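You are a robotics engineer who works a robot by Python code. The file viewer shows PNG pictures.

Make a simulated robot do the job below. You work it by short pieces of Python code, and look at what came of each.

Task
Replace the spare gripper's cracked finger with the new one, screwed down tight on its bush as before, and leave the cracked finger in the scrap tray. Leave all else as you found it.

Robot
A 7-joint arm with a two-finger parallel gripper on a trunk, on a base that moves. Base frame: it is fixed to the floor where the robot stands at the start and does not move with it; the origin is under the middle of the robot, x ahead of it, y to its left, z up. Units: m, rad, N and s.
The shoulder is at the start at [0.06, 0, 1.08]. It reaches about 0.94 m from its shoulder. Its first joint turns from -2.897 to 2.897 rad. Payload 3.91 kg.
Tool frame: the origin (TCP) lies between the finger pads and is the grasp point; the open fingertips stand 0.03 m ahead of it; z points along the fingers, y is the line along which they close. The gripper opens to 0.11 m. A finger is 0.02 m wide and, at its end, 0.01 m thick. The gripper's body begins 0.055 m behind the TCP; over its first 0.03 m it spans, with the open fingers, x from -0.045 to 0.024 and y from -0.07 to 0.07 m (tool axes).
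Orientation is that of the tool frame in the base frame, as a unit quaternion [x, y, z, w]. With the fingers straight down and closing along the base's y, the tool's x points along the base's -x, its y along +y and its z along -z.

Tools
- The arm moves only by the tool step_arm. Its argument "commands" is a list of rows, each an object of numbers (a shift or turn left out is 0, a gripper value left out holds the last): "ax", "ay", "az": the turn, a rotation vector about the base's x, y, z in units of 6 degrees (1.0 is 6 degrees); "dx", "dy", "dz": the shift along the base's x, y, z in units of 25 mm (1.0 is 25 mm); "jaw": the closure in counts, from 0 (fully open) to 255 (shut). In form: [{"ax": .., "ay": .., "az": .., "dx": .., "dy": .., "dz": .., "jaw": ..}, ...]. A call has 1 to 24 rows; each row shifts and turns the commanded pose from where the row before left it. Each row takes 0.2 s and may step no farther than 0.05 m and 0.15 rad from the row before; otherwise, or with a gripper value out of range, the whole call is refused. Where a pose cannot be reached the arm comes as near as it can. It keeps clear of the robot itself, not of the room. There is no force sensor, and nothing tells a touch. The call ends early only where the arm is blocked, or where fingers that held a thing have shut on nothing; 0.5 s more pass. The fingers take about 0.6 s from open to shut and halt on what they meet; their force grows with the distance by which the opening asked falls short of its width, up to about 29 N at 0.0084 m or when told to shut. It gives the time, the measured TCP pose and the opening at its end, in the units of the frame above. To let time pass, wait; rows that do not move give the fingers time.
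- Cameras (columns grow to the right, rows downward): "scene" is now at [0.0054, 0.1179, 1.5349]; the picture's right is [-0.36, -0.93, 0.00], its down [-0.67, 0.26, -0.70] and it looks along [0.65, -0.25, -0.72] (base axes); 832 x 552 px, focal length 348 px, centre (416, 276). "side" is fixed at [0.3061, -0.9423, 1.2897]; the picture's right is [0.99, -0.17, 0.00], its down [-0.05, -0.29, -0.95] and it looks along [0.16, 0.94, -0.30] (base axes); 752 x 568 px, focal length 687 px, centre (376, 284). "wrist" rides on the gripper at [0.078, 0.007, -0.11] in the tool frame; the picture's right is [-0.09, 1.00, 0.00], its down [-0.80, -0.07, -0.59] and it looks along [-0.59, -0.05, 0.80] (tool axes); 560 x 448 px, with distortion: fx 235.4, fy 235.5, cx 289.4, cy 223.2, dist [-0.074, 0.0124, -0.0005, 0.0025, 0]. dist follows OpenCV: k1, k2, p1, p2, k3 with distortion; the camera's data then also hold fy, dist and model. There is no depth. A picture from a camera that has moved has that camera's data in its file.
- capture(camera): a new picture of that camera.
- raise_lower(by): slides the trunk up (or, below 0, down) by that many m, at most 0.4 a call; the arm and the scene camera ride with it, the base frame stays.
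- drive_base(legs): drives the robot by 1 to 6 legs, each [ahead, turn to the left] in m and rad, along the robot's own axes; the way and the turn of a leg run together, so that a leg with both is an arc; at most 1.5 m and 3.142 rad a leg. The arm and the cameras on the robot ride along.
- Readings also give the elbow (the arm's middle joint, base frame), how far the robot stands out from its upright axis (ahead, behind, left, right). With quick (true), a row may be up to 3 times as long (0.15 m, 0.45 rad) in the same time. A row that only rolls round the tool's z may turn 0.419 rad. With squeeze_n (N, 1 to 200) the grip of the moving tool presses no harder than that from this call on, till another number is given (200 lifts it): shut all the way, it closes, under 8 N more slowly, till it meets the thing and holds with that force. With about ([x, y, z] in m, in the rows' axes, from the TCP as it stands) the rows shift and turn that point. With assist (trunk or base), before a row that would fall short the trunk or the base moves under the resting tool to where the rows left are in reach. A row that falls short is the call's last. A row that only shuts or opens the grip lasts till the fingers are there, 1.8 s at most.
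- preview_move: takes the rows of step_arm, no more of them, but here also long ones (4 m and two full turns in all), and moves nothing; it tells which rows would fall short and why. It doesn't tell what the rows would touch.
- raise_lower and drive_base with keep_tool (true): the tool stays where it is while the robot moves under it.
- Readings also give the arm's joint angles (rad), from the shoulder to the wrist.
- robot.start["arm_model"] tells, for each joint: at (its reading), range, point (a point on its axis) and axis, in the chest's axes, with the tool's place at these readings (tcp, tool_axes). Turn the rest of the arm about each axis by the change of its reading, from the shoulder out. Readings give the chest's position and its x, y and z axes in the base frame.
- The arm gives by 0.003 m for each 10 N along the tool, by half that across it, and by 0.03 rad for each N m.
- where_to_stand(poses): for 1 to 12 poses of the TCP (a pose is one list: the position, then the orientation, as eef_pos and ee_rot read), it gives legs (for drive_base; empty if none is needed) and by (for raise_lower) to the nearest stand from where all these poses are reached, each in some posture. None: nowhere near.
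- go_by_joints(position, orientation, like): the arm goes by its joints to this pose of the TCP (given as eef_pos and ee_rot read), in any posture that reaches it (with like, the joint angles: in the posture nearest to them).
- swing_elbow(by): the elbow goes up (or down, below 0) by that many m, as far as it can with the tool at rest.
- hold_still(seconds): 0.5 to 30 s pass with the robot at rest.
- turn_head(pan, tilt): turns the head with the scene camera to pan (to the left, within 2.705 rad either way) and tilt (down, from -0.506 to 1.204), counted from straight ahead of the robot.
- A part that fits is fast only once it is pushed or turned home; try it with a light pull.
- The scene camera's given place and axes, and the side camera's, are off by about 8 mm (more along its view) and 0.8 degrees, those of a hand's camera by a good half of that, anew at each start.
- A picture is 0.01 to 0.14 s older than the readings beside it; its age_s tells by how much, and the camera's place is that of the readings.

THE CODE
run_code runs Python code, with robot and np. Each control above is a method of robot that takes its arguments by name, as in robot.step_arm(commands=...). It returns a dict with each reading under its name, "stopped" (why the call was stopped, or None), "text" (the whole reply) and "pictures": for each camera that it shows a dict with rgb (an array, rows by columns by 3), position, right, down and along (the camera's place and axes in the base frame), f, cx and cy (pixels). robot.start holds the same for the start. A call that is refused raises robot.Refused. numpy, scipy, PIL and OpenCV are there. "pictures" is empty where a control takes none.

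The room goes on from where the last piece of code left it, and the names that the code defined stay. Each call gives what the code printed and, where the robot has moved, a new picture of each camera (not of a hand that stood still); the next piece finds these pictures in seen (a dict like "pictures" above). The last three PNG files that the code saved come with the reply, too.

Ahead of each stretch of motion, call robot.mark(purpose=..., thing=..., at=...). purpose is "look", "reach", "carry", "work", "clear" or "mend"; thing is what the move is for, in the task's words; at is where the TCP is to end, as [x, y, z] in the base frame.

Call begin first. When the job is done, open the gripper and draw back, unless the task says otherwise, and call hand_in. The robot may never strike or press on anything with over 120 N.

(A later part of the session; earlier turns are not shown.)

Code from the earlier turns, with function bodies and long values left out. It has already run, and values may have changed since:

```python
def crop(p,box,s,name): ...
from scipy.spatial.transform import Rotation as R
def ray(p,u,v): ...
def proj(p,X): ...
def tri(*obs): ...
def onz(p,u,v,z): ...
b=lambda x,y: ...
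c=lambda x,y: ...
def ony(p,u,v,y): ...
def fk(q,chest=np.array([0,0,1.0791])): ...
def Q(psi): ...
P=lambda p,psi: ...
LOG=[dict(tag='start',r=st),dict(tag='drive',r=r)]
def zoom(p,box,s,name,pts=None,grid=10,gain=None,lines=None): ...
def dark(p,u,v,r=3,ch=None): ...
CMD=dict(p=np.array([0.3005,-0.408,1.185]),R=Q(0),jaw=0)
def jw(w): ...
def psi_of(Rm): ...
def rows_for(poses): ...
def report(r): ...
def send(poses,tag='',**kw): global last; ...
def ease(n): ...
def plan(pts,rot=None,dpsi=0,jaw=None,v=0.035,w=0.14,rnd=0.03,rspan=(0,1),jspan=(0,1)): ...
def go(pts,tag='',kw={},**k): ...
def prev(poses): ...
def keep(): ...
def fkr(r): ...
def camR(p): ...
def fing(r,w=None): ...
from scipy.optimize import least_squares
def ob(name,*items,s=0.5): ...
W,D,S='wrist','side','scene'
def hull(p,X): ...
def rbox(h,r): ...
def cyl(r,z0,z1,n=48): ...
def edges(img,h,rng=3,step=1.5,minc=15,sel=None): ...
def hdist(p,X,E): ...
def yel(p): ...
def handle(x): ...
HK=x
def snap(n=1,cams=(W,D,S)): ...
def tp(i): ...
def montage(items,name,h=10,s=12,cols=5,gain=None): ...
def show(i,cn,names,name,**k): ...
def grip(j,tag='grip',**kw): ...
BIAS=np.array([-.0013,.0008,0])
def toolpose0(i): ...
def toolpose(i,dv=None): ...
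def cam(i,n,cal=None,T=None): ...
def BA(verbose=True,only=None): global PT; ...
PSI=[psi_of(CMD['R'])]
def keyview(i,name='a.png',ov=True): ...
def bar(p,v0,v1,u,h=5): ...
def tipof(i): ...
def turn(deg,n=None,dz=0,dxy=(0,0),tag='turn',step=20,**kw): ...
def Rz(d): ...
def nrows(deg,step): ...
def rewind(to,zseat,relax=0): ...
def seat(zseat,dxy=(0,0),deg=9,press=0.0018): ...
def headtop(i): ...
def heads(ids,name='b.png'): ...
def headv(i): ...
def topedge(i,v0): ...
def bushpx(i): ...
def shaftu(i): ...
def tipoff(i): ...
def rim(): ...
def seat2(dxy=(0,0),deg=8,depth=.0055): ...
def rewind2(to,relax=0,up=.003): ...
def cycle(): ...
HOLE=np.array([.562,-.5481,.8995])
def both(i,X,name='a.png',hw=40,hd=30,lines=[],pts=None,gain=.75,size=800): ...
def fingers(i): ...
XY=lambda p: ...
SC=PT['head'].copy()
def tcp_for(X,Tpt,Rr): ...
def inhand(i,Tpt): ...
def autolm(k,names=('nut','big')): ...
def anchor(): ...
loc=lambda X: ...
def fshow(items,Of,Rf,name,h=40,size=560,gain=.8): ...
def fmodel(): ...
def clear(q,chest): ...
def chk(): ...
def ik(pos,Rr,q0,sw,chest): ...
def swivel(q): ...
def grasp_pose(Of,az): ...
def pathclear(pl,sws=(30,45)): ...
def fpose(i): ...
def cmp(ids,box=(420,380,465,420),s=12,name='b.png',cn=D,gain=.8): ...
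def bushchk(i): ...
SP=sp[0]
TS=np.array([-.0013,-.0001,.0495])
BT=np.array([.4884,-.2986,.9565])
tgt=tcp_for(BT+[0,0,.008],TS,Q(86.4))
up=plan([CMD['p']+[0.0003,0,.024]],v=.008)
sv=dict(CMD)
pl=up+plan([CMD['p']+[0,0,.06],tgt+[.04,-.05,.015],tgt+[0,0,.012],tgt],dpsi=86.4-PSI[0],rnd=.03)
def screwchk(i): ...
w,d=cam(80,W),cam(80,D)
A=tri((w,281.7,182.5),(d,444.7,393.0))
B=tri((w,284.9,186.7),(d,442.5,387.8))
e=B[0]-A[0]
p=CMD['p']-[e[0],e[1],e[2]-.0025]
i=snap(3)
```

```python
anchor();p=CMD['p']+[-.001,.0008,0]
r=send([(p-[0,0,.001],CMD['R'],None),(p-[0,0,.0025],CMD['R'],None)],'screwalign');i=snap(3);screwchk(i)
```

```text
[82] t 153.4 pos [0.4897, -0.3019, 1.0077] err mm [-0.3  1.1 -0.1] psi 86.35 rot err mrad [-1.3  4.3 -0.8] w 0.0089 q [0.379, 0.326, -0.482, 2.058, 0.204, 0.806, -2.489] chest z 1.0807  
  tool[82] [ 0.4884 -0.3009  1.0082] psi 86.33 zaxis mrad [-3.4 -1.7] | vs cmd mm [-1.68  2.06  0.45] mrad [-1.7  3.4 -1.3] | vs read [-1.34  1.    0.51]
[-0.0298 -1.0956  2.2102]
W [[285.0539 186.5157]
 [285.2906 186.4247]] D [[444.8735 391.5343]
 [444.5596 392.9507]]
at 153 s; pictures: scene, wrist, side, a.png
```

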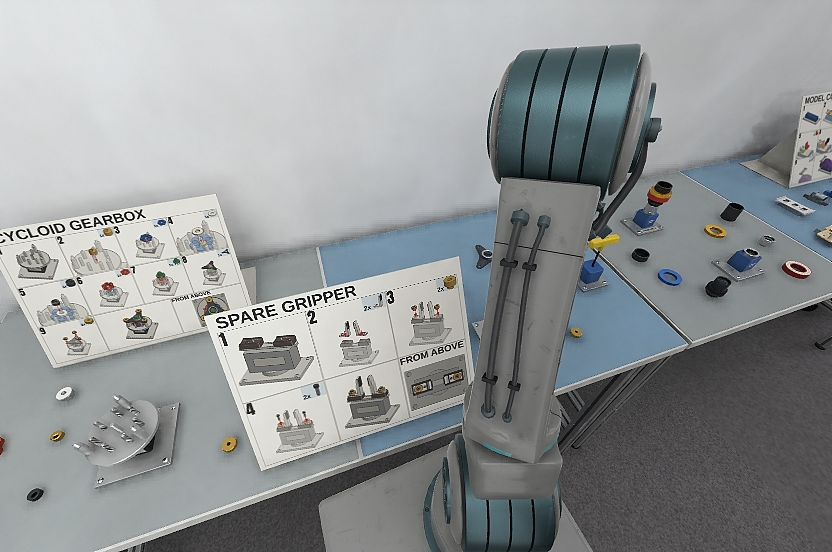

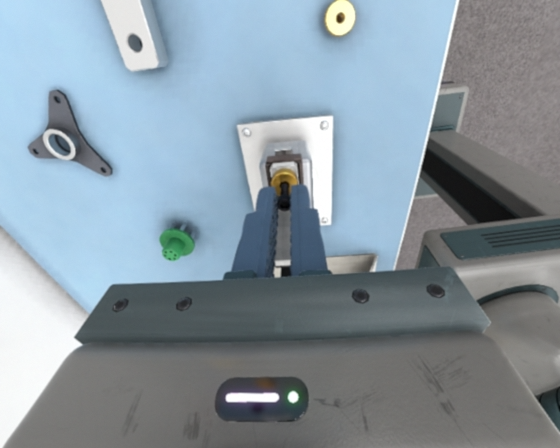

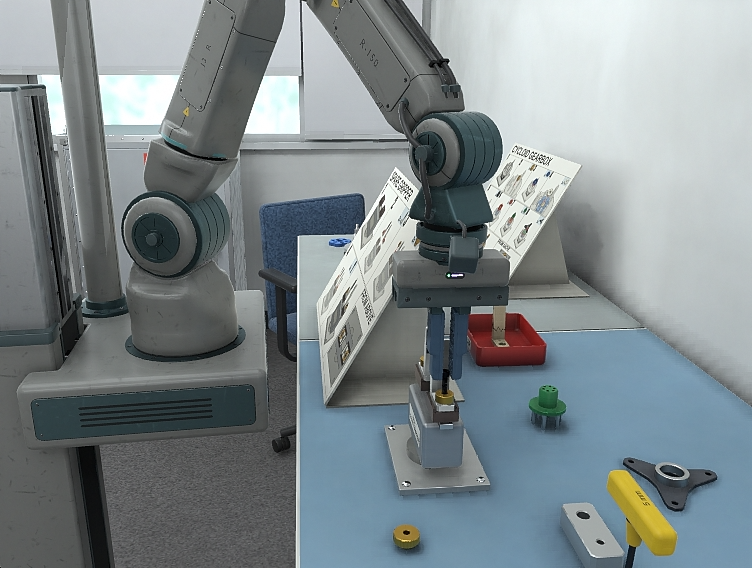

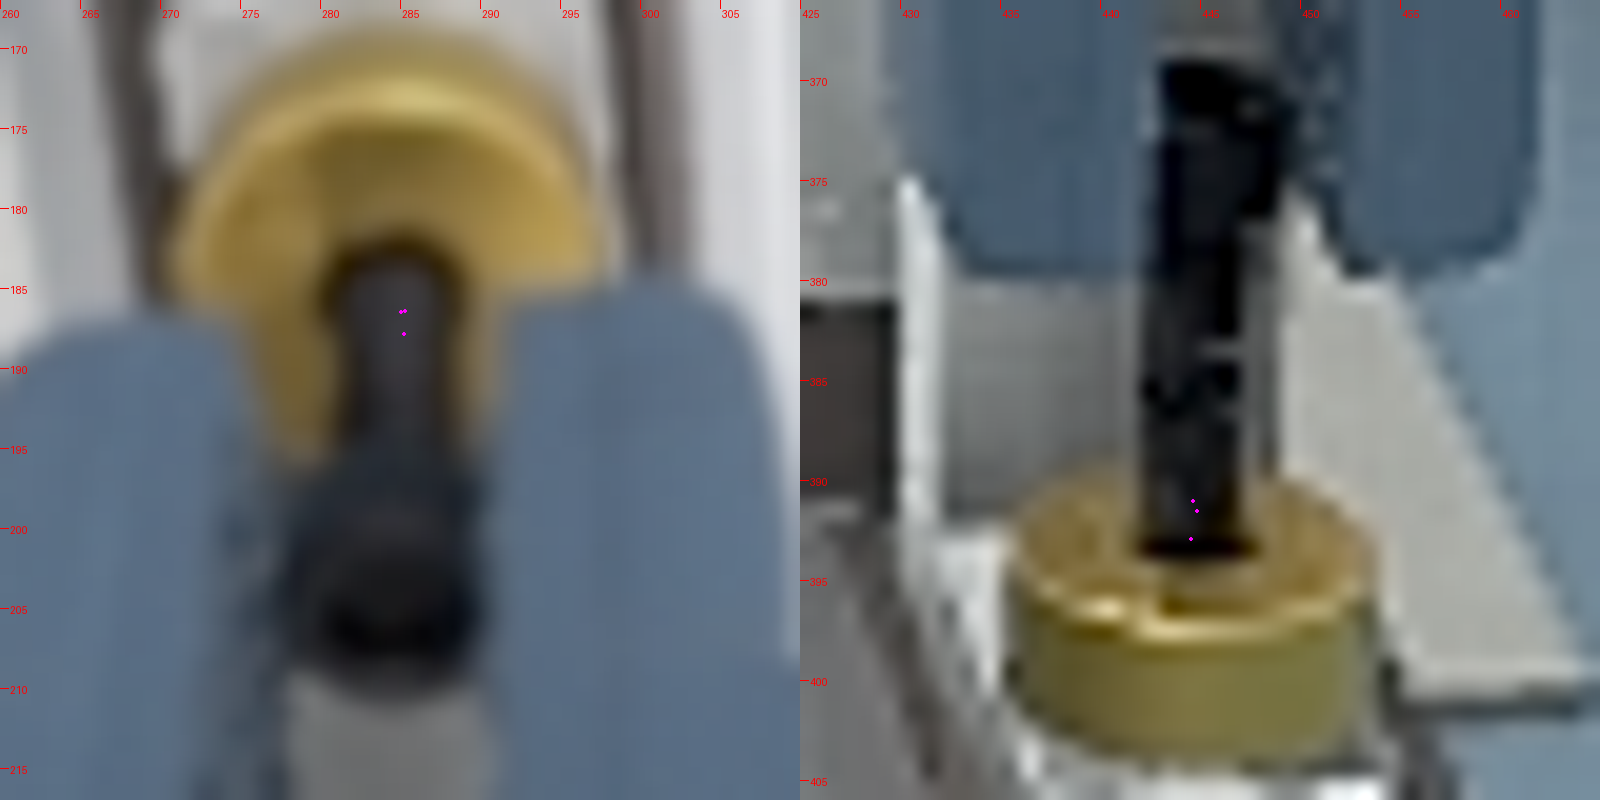

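```python
anchor();p=CMD['p'].copy()
r=send([(p-[0,0,z],CMD['R'],None) for z in(.0015,.0035,.0055)],'screwin')
if r['eef_pos'][2]-CMD['p'][2]<.0018:
    r=go([np.r_[p[:2],.9915]],'screwin',v=.003)
i=snap(3);screwchk(i);cmp([30,36,i],box=(425,372,465,412))
```

```text
[83] t 154.4 pos [0.4898, -0.3013, 1.0024] err mm [ 0.1  0.4 -0.3] psi 86.35 rot err mrad [-1.3  4.3 -0.8] w 0.0089 q [0.382, 0.337, -0.478, 2.061, 0.211, 0.792, -2.494] chest z 1.0807  
[84] t 155.8 pos [0.4906, -0.301, 0.9917] err mm [0.9 0.7 0.2] psi 86.19 rot err mrad [ 0.3  8.5 -3.7] w 0.0089 q [0.391, 0.356, -0.469, 2.072, 0.222, 0.766, -2.503] chest z 1.0808  
  tool[84] [ 0.4886 -0.3002  0.9915] psi 86.16 zaxis mrad [-5.4 -3.6] | vs cmd mm [-1.05  1.53 -0.02] mrad [-3.6  5.4 -4.3] | vs read [-1.99  0.83 -0.22]
[  0.1244  -0.4613 -14.5269]
W [[285.0539 186.5157]
 [285.1182 197.1415]] D [[444.3455 405.4015]
 [444.5596 392.9507]]
at 156 s; pictures: scene, wrist, side, a.png, b.png
```

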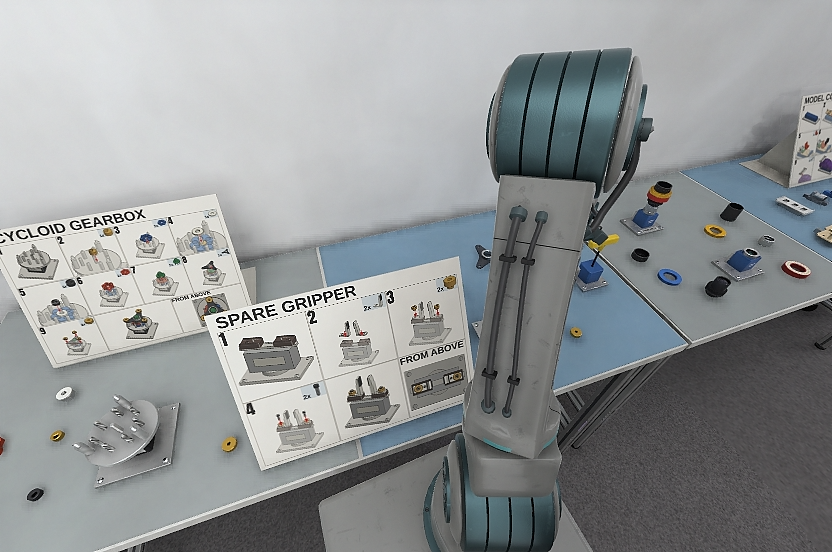

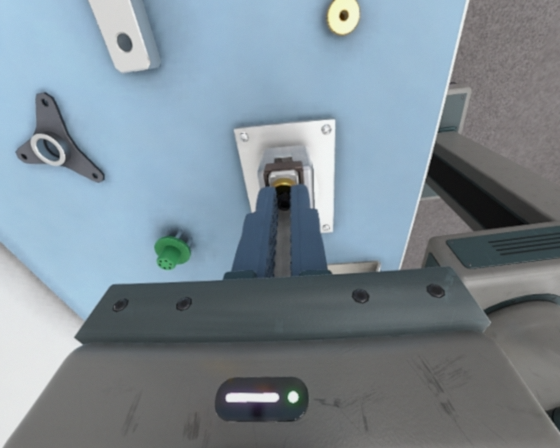

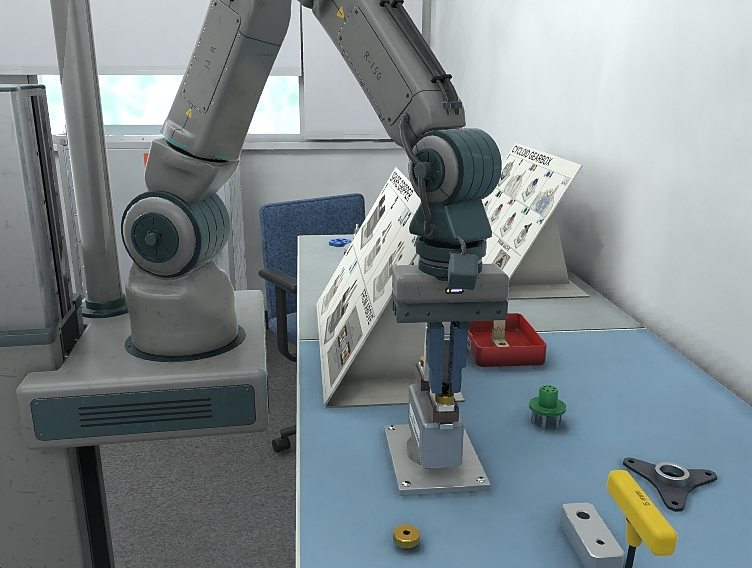

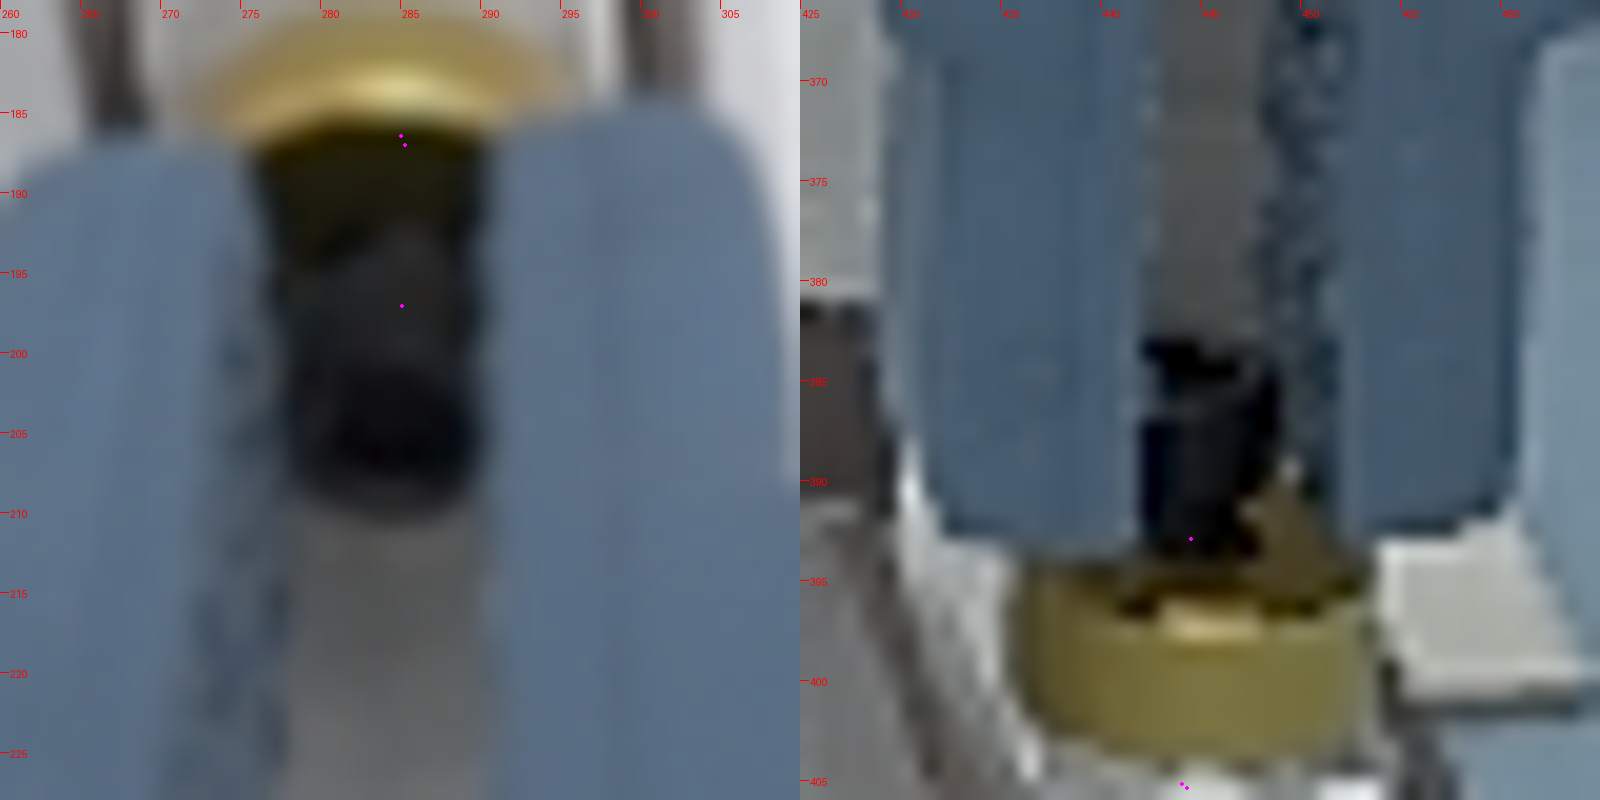

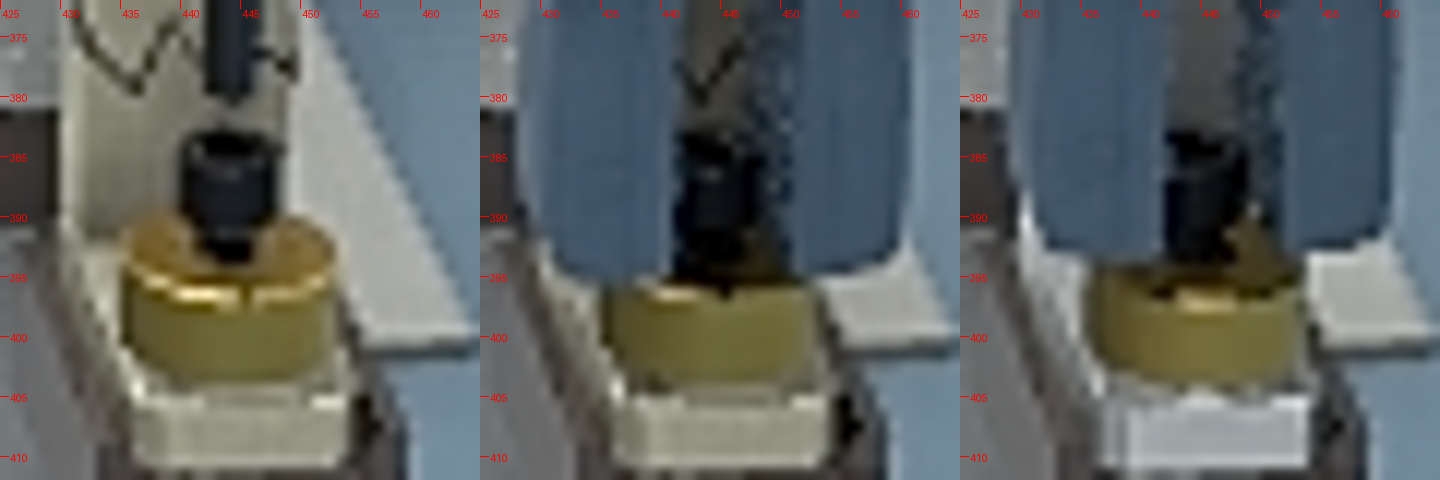

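```python
p=CMD['p']+[-.0005,0,-.001]
r=send([(p,CMD['R'],None)],'screwin')
robot.mark(purpose="clear",thing="screw",at=[0.488,-0.30,1.02])
r=grip(jw(.03),'release');i=snap(3);iRS=i;anchor()
robot.mark(purpose="reach",thing="hex key",at=[0.562,-0.548,0.975])
tgt=np.r_[HOLE[:2],1.035]-BIAS
up=plan([CMD['p']+[0,0,.018]],v=.012);sv=dict(CMD);CMD['p']=up[-1][0]
pl=up+plan([CMD['p']+[.012,-.04,.04],tgt+[0,0,.022],tgt],rnd=.03,jaw=jw(.046),jspan=(.3,.7));CMD.update(sv)
r=send(pl,'tokey');i=snap(3)
x=HK.copy();x[0]=.565;x[1]=-.548
vs=[(cam(i,W),None),(cam(iRS,D),lambda p,n:not(618<p[0]<648 and p[1]>513)),(cam(77,W),lambda p,n:8<p[1] and p[0]<550 and not(465<p[0]<512))]
for it in range(5):
    V=vs if it>1 else vs[:2]
    E=[edges(yel(p),hull(p,handle(x)),sel=s,rng=5) for p,s in V]
    sol=least_squares(lambda x:np.concatenate([hdist(p,handle(x),e)*w for (p,s),e,w in zip(V,E,(1,1,.1))]+[x[7:9]/.01,(x[[4,5,6,9]]-HK[[4,5,6,9]])/.0001]),x,loss='soft_l1',f_scale=.5,x_scale=1e-3);x=sol.x
    print(x,np.degrees(x[3]),np.std(sol.fun))
HK2=x;both(i,x[:3],hw=70,hd=55,lines=[handle(x)]);cmp([30,iRS,i],box=(425,372,465,412))
```

```text
[85] t 156.1 pos [0.4906, -0.301, 0.9917] err mm [1.4 0.7 1.2] psi 86.35 rot err mrad [ 0.2  5.7 -0.8] w 0.0089 q [0.391, 0.356, -0.468, 2.072, 0.222, 0.766, -2.503] chest z 1.0808  
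[86] t 156.7 pos [0.4895, -0.3011, 0.9882] err mm [ 0.3  0.6 -2.3] psi 86.35 rot err mrad [-1.3  4.3 -0.8] w 0.0301 q [0.394, 0.36, -0.466, 2.075, 0.227, 0.757, -2.508] chest z 1.0806  
  tool[86] [ 0.4883 -0.3003  0.9889] psi 86.25 zaxis mrad [-1.3 -3.7] | vs cmd mm [-0.83  1.39 -1.55] mrad [-3.7  1.3 -2.6] | vs read [-1.18  0.78  0.75]
[87] t 159.9 pos [0.5637, -0.5486, 1.0352] err mm [0.4 0.3 0.2] psi 86.35 rot err mrad [ 1.5  4.2 -0.8] w 0.0451 q [0.787, 0.899, -0.417, 0.969, 0.332, 1.337, -2.646] chest z 1.0785  
  tool[87] [ 0.5635 -0.548   1.0354] psi 86.27 zaxis mrad [-0.4 -0.8] | vs cmd mm [0.21 0.94 0.37] mrad [-0.8  0.4 -2.3] | vs read [-0.19  0.64  0.17]
[ 0.5665 -0.5494  0.9792  1.5033  0.0396  0.0083  0.0098  0.0054  0.0025
  0.0047] 86.13049627629849 0.33645814372154087
[ 0.5664 -0.5495  0.9793  1.5028  0.0396  0.0083  0.0098  0.0046  0.0027
  0.0047] 86.10475489042965 0.3338559889964899
Traceback (most recent call last):
  File "code77", line 15, in <module>
    E=[edges(yel(p),hull(p,handle(x)),sel=s,rng=5) for p,s in V]
       ~~~~~^^^^^^^^^^^^^^^^^^^^^^^^^^^^^^^^^^^^^^
  File "code14", line 15, in edges
    for t in np.arange(0,s[-1],step):
             ~~~~~~~~~^^^^^^^^^^^^^^
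numpy._core._exceptions._ArrayMemoryError: Unable to allocate 184. GiB for an array with shape (24683380576,) and data type float64
at 160 s; pictures: scene, wrist, side
```

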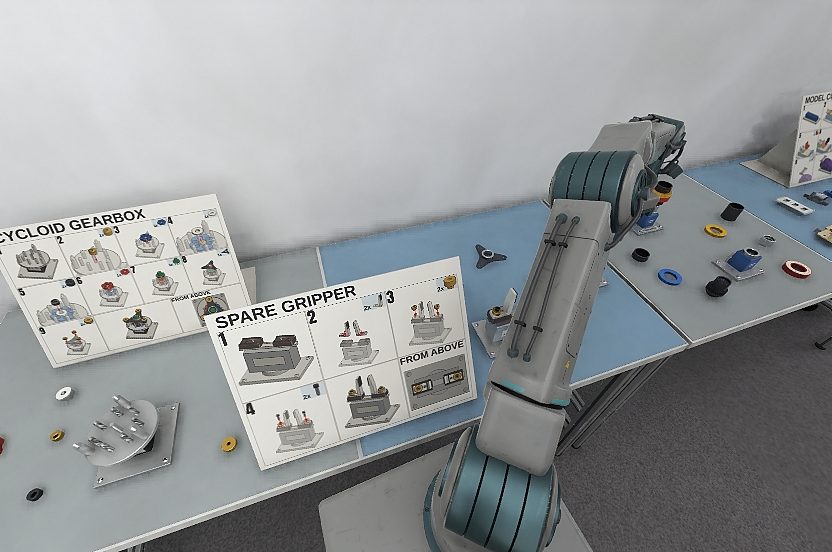

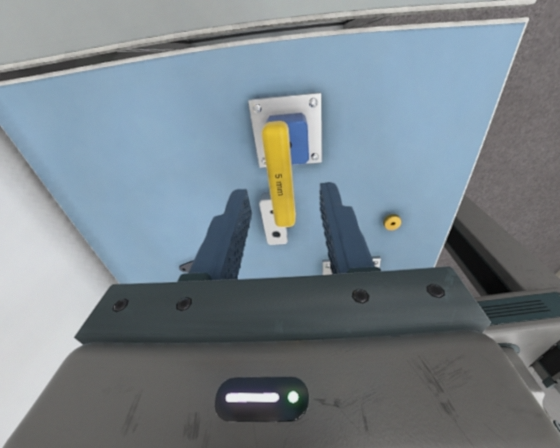

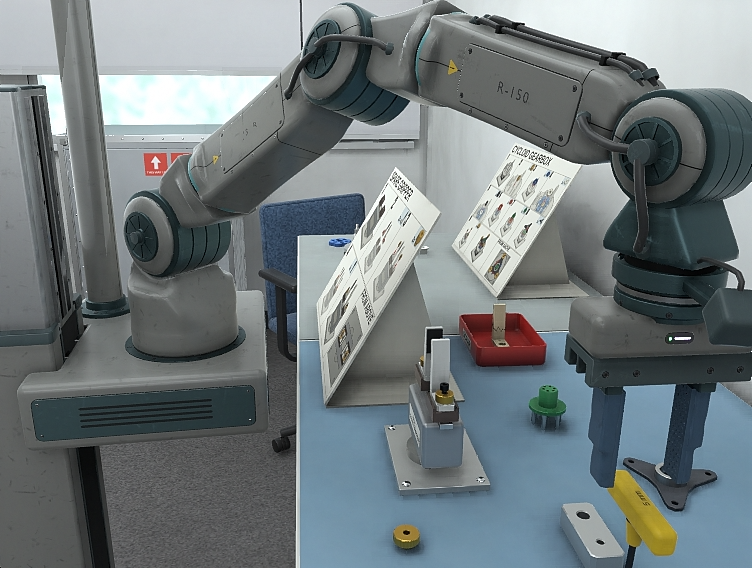

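```python
HK2=x;cmp([30,iRS,87],box=(425,372,465,412))
anchor();Rg=R.from_rotvec([.009,0,0])*CMD['R']
r=go([np.array([.5628,-.5492,.9725])-BIAS],'keydown',rot=Rg,v=.018);i=snap(2)
def fithandle(i,x,extra=[]):
    V=[(cam(i,W),lambda p,n:p[1]<272)]+extra
    for it in range(3):
        E=[edges(yel(p),hull(p,handle(x)),sel=s,rng=5) for p,s in V]
        sol=least_squares(lambda x:np.concatenate([hdist(p,handle(x),e) for (p,s),e in zip(V,E)]+[x[7:9]/.01,(x[[4,5,6,9]]-HK[[4,5,6,9]])/.0001]),x,loss='soft_l1',f_scale=.5,x_scale=1e-3);x=sol.x
    t,Rt=toolpose(i);print(x,np.degrees(x[3]),'in tool',Rt.inv().apply(x[:3]-t));return x
x=fithandle(i,HK2,[vs[1]]);t,Rt=toolpose(i);print('hole in tool',Rt.inv().apply(HOLE-t))
p=cam(i,W);zoom(p,(225,100,345,280),5,'a.png',lines=[hull(p,handle(x))],pts=proj(p,[HOLE,t+Rt.apply([0,0,.073])]))
```

```text
[88] t 161.5 pos [0.5628, -0.549, 0.9727] err mm [-1.3  1.   0.2] psi 86.35 rot err mrad [ 0.9  1.1 -0.8] w 0.0451 q [0.778, 0.962, -0.426, 1.042, 0.375, 1.218, -2.679] chest z 1.079  
  tool[88] [ 0.5619 -0.5488  0.9721] psi 86.32 zaxis mrad [0.3 7.2] | vs cmd mm [-2.19  1.24 -0.37] mrad [-1.8 -0.3 -1.4] | vs read [-0.89  0.24 -0.57]
[ 0.5662 -0.5493  0.9795  1.4998  0.0398  0.0083  0.0098  0.0052  0.0059
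  0.0047] 85.93443927272733 in tool [ 0.0002 -0.0043 -0.0074]
hole in tool [-0.0001 -0.0001  0.0726]
at 162 s; pictures: scene, wrist, side, b.png, a.png
```

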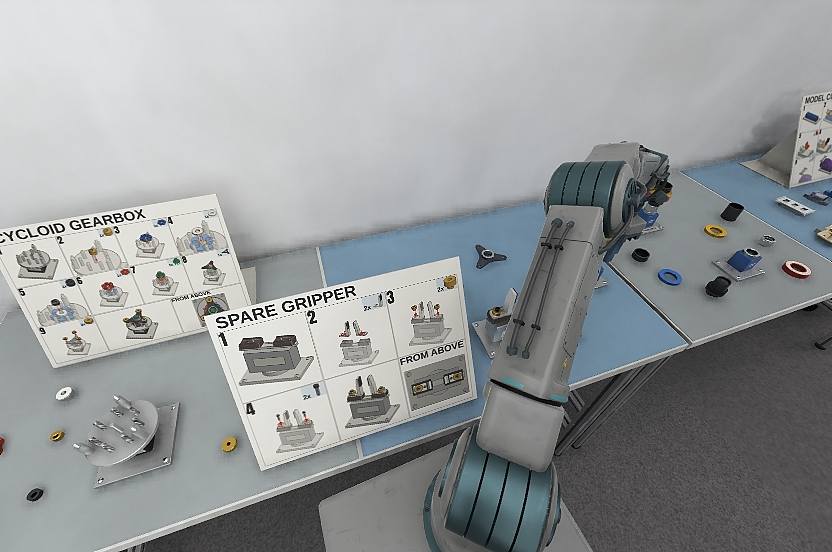

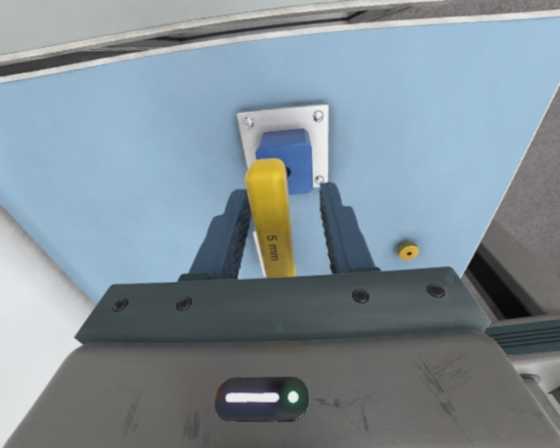

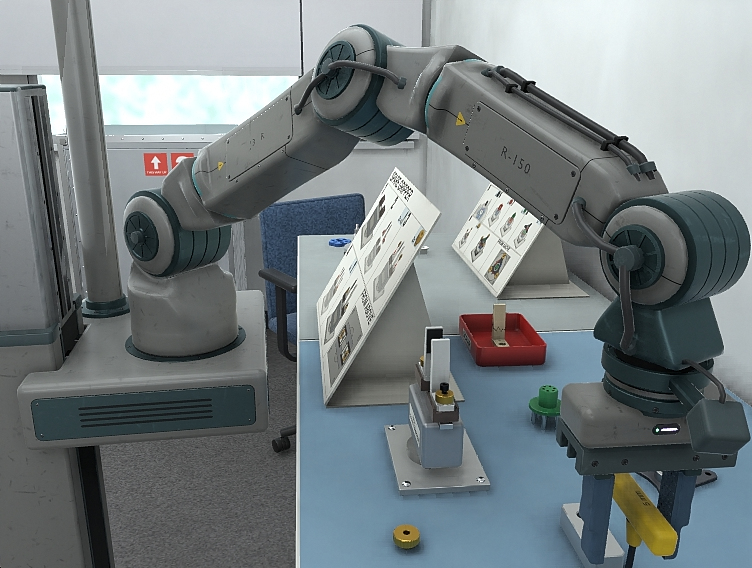

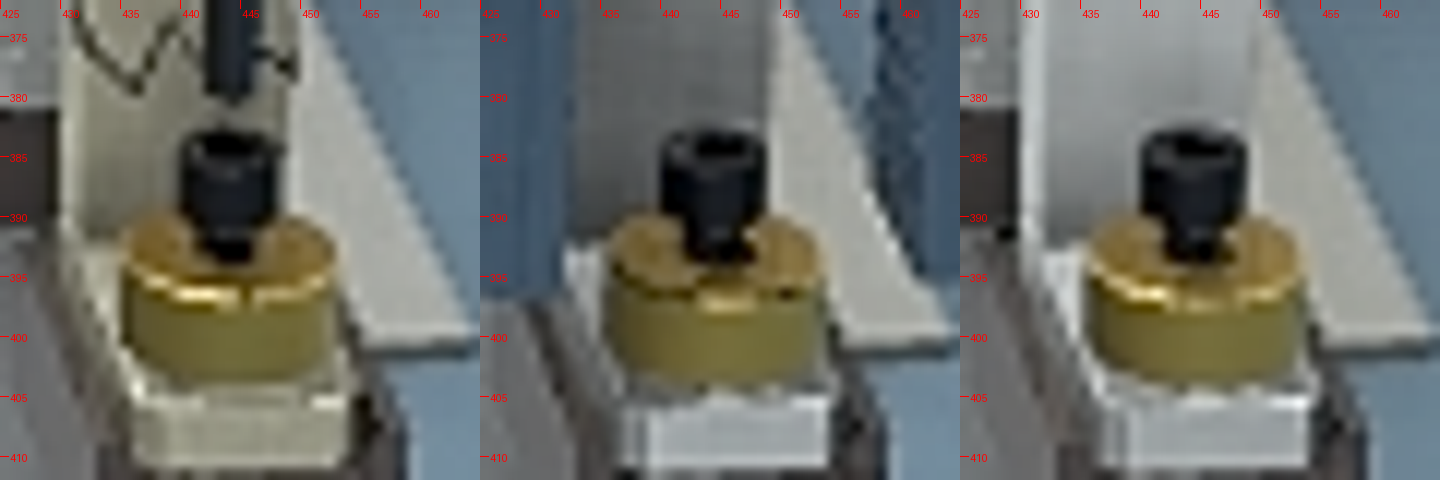

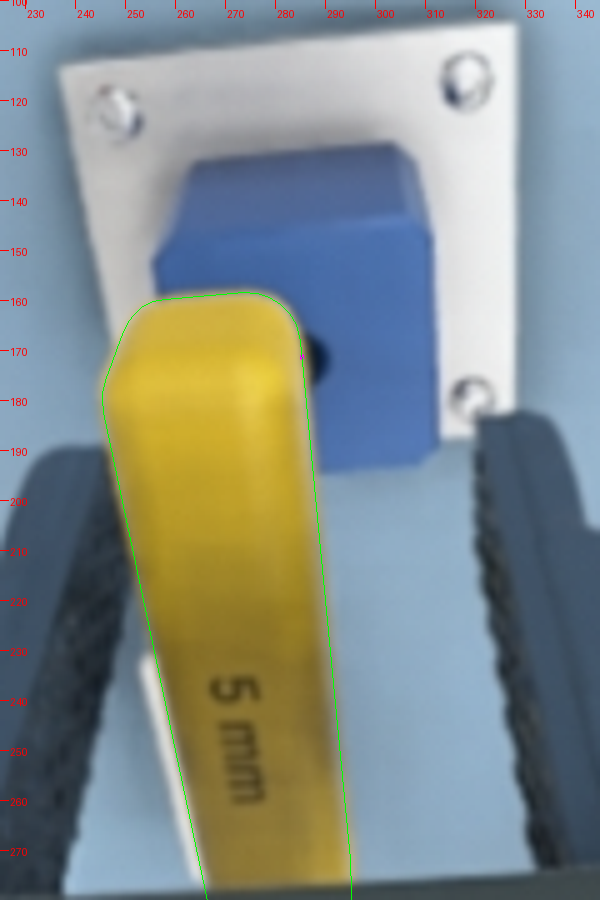

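```python
r=send([(CMD['p'],CMD['R'],255),(CMD['p'],CMD['R'],255)],'gripkey',squeeze_n=200);assert .011<r['width']<.019
i=snap(1);anchor()
robot.mark(purpose="carry",thing="hex key",at=[0.488,-0.2985,1.085])
tgt=np.r_[SC[:2],1.094]-BIAS
up=plan([CMD['p']+[0,-.0003,.052]],v=.016);sv=dict(CMD);CMD['p']=up[-1][0]
pl=up+plan([CMD['p']+[0,0,.06],tgt+[0,-.01,.018],tgt],rot=Q(96),rnd=.04);CMD.update(sv);prev(pl)
r=send(pl,'keycarry');PSI[0]=96;i=snap(3);iK2=i
TIP=np.array([0,0,.1142]);keyview(i);cmp([30,i-1,i],box=(245,135,325,285),s=5,cn=W)
```

```text
[89] t 162.3 pos [0.5624, -0.5491, 0.9728] err mm [-1.7  0.9  0.3] psi 86.35 rot err mrad [ 3.8  1.  -0.8] w 0.0159 q [0.778, 0.96, -0.426, 1.044, 0.375, 1.218, -2.679] chest z 1.079  
  tool[89] [ 0.5616 -0.5488  0.9722] psi 86.33 zaxis mrad [0.5 7.4] | vs cmd mm [-2.53  1.15 -0.26] mrad [-1.6 -0.5 -1.3] | vs read [-0.83  0.25 -0.56]
18 every row is in reach
[90] t 166.4 pos [0.4889, -0.298, 1.0965] err mm [-0.4  1.3  2.5] psi 96.00 rot err mrad [-0.1  2.8  0. ] w 0.0159 q [0.389, 0.178, -0.443, 1.944, 0.086, 1.037, -2.548] chest z 1.0786  
  tool[90] [ 0.4882 -0.2977  1.0968] psi 95.90 zaxis mrad [ 0.1 -5. ] | vs cmd mm [-1.1   1.59  2.81] mrad [-5.  -0.1 -1.8] | vs read [-0.72  0.28  0.31]
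  tip [ 0.4882 -0.2983  0.9826] tip-screw mm [ 0.2149  0.2165 22.5464]
at 166 s; pictures: scene, wrist, side, a.png, b.png
```

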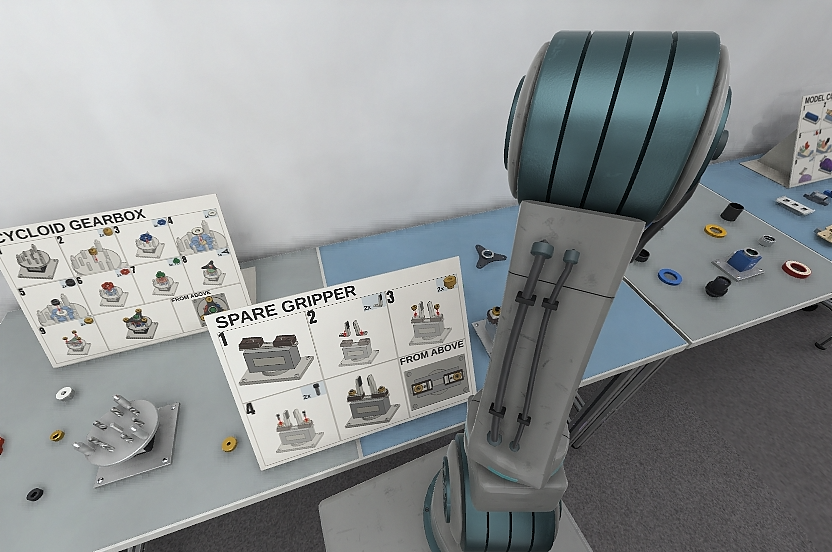

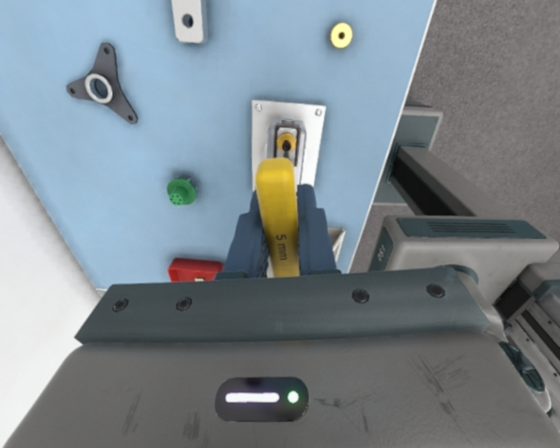

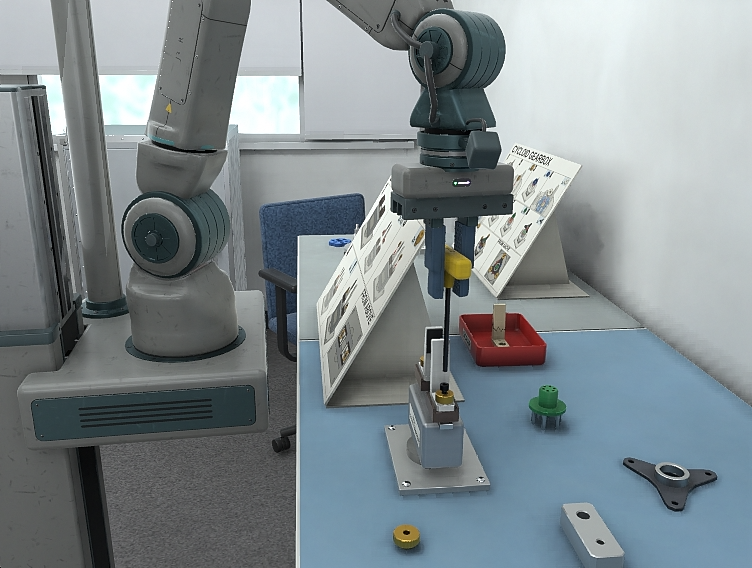

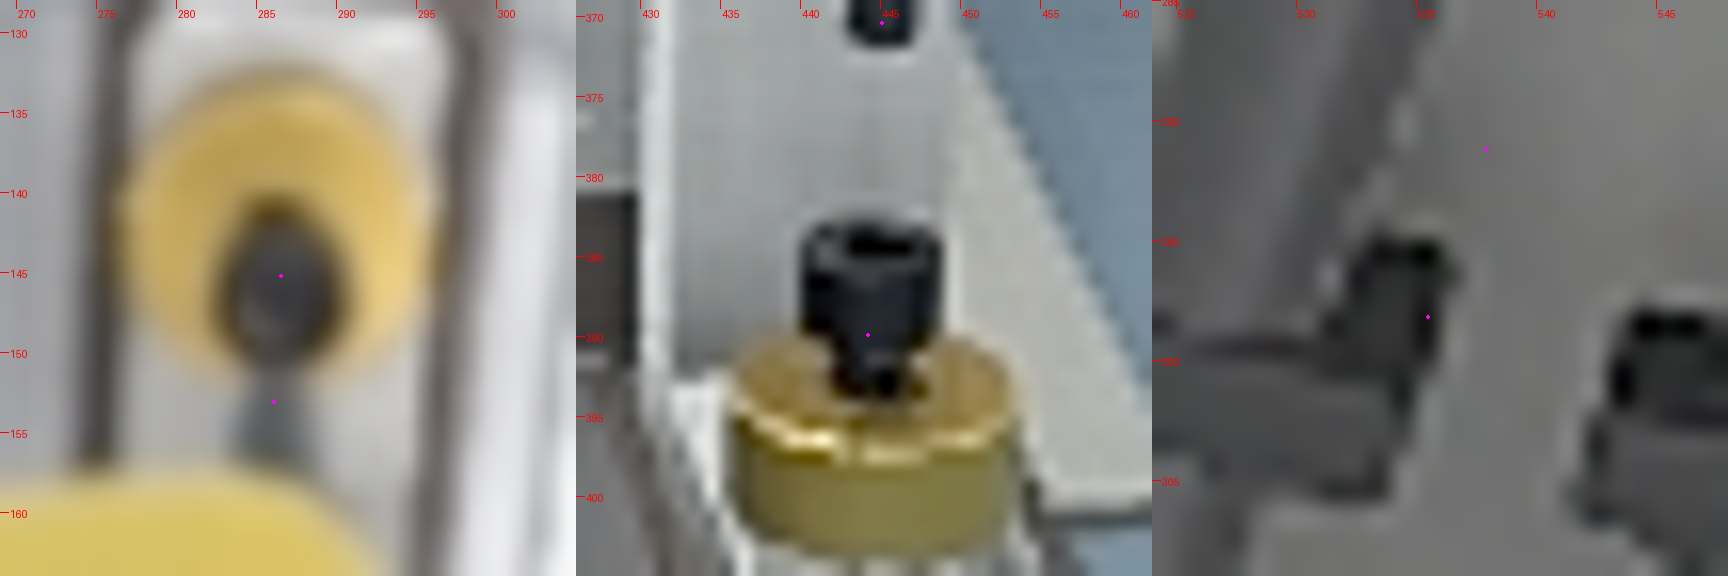

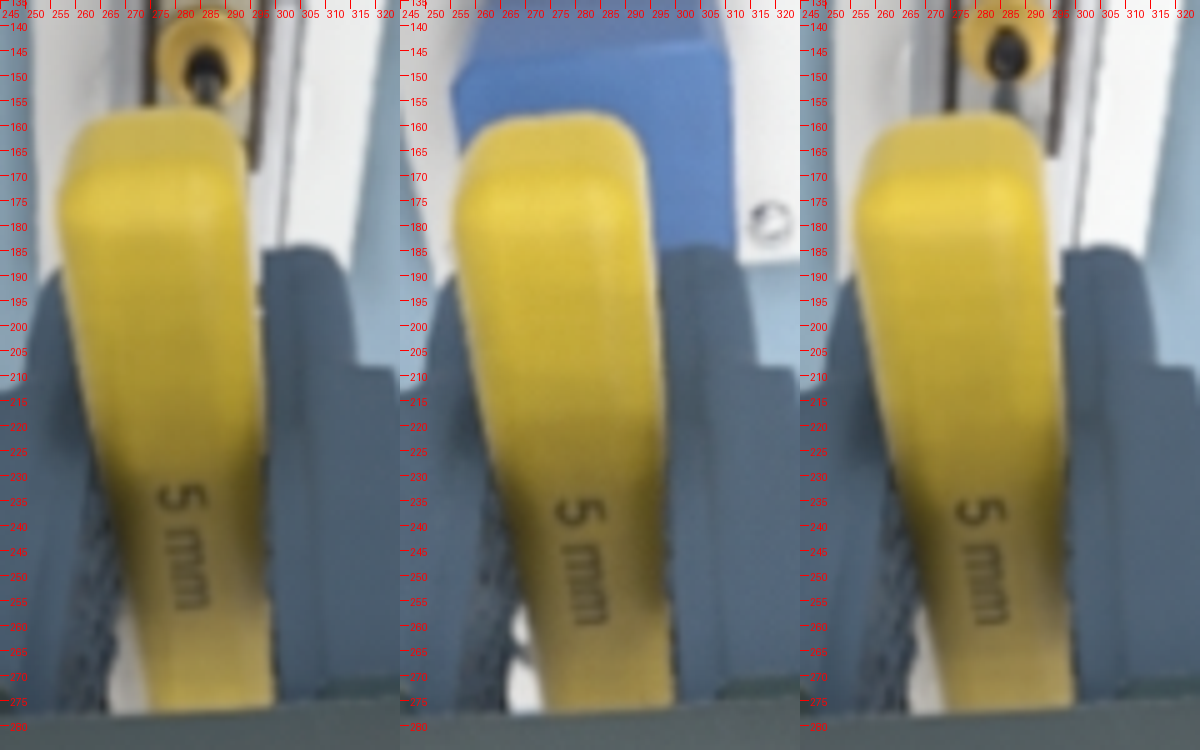

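```python
TIP=np.array([0,0,.1145]);TIP0=PT['Ttip']
def shaftu(i,refi=87,tip=None):
    p=cam(i,D);t,Rt=toolpose(i);g=p['rgb'].astype(float).mean(2);ref=LOG[refi]['pic'][D]['rgb'].astype(float).mean(2)
    vt=proj(p,t+Rt.apply(TIP if tip is None else tip))[0][1];vs=np.arange(342,int(min(vt,383)-2));us=np.arange(436,454);o=[]
    for v in vs:
        q=g[v,us]/ref[v,us];q=q/np.median(q[:4]);w=np.clip((.8-q)/.4,0,1);o.append((w*(us+.5)).sum()/w.sum())
    o=np.array(o);ax=proj(p,[SC,SC+[0,0,.05]]);au=ax[0,0]+(vs+.5-ax[0,1])*(ax[1,0]-ax[0,0])/(ax[1,1]-ax[0,1])
    return float(np.mean((o-au)[-15:]))
def woff(i,tip=None):
    b=bushpx(i);return (inhand(i,TIP if tip is None else tip)-onz(cam(i,W),b[0],b[1],.9545))[:2]
ref=np.array([woff(k,TIP0) for k in(11,14,17,20,25,29)]);print(ref*1e3);W0F=ref.mean(0)
def tipoff2(i):
    a=woff(i)-W0F;s=(shaftu(i)-.1)*.00108;dd=(SC-cam(i,D)['position'])[:2];n1=np.array([dd[1],-dd[0]])/np.linalg.norm(dd)
    e=np.array([.5*(a[0]+(s-n1[1]*a[1])/n1[0]),a[1]]);print('  wrist',a*1e3,'side',round(s*1e3,2),'->',e*1e3,'pose',(tipof(i)-SC)*1e3);return e
e=tipoff2(90);print(topedge(87,383),topedge(90,383),bar(cam(90,D),385,389,444,6).mean(0),proj(cam(90,D),SC+[0,0,.004]))
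TURNED=[1440]
def rim(): return 1.0777+TURNED[-1]/360*0.001
anchor();r=go([np.r_[CMD['p'][:2]-e*.5,rim()+.0025]],'hover',v=.005);i=snap(3);e=tipoff2(i);keyview(i)
```

```text
[[-0.2406 -0.4363]
 [-0.3849  0.46  ]
 [-0.3513 -0.4247]
 [-0.3677 -1.6607]
 [ 0.127  -1.0748]
 [-0.4679 -1.2239]]
  wrist [0.2201 1.5075] side 0.08 -> [0.3726 1.5075] pose [ 0.2149  0.215  22.2464]
(array([382.9 , 382.74, 382.55, 382.53, 382.72, 383.08, 383.18]), np.float64(382.82)) (array([382.92, 382.82, 382.54, 382.52, 382.77, 383.12, 383.18]), np.float64(382.84)) [387.     444.4689   8.9058] [[444.3859 386.5022]]
[91] t 167.5 pos [0.4884, -0.299, 1.083] err mm [-0.9  0.3 -1.2] psi 95.91 rot err mrad [-0.1  2.8 -1.5] w 0.0159 q [0.398, 0.197, -0.442, 1.965, 0.096, 1.0, -2.56] chest z 1.0786  
  tool[91] [ 0.4877 -0.2989  1.0828] psi 95.85 zaxis mrad [ 0.4 -4.9] | vs cmd mm [-1.62  0.41 -1.39] mrad [-4.9 -0.4 -2.5] | vs read [-0.73  0.14 -0.19]
  wrist [-0.4711 -0.0602] side -0.41 -> [-0.4563 -0.0602] pose [-0.2664 -0.9158  8.2505]
  tip [ 0.4877 -0.2994  0.9683] tip-screw mm [-0.2664 -0.9158  8.2505]
at 168 s; pictures: scene, wrist, side, a.png
```

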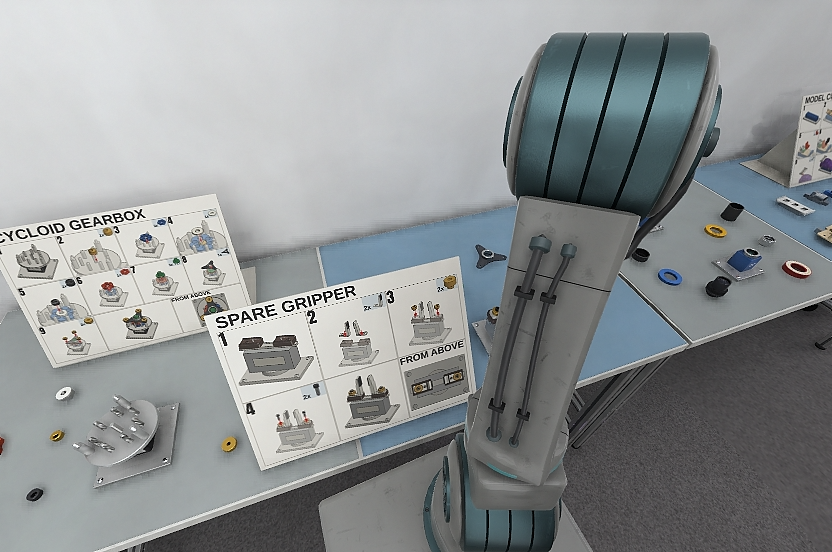

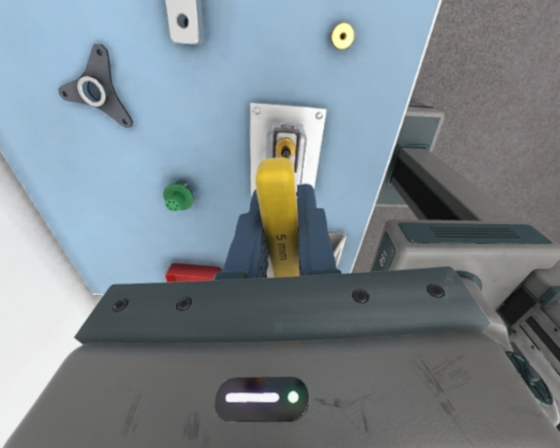

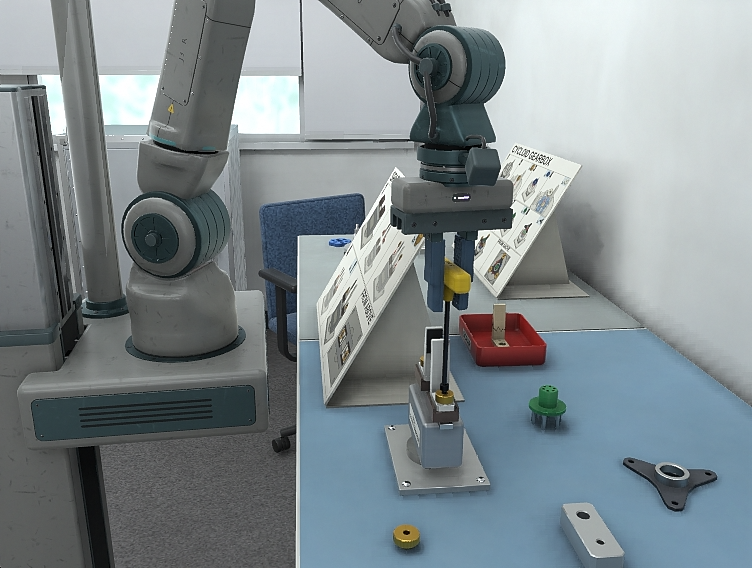

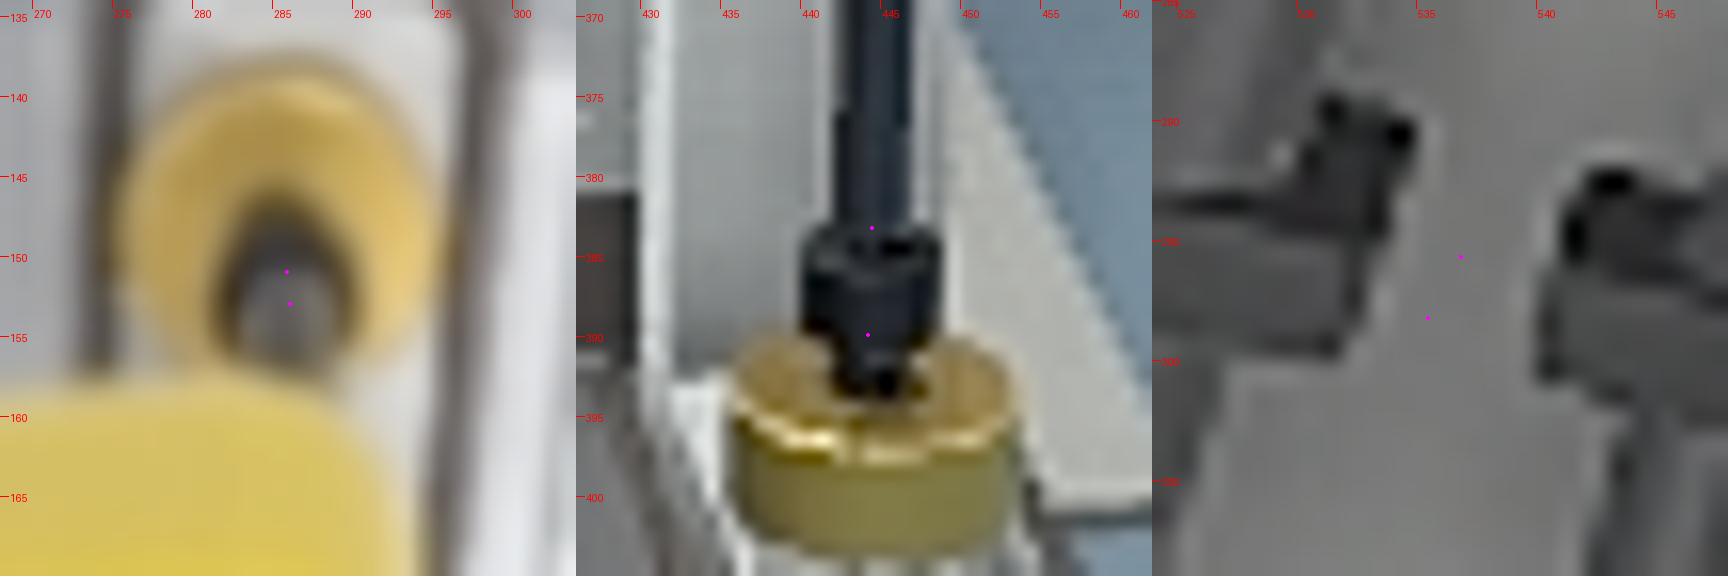

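```python
robot.mark(purpose="work",thing="screw of the new finger",at=[0.488,-0.2985,1.075])
anchor();xy=CMD['p'][:2]+[.0003,.0001]
r=send([(np.r_[xy,rim()],CMD['R'],None),(np.r_[xy,rim()-.0022],CMD['R'],None)],'seat');print((rim()-r['eef_pos'][2])*1e3)
for k in range(5):
    if rim()-r['eef_pos'][2]>.0014: break
    r=send([(CMD['p'],Rz(-4*j)*CMD['R'],None) for j in range(1,5)],'find');PSI[0]-=16;print((rim()-r['eef_pos'][2])*1e3)
i=snap(2);keyview(i,ov=False);print(PSI,shaftu(i))
```

```text
[92] t 168.2 pos [0.4899, -0.2989, 1.0789] err mm [ 0.6  0.7 -0.6] psi 95.91 rot err mrad [ 0.   0.  -1.5] w 0.0159 q [0.4, 0.201, -0.44, 1.972, 0.101, 0.988, -2.564] chest z 1.0786  
2.8000000000001357
  tool[92] [ 0.4886 -0.2987  1.0786] psi 95.90 zaxis mrad [ 1.1 -5.9] | vs cmd mm [-0.7   0.84 -0.93] mrad [-5.9 -1.1 -1.7] | vs read [-1.32  0.18 -0.33]
  tip [ 0.4887 -0.2994  0.9641] tip-screw mm [ 0.7173 -0.8985  4.0092]
[96] -0.161377670138711
at 168 s; pictures: scene, wrist, side, a.png
```

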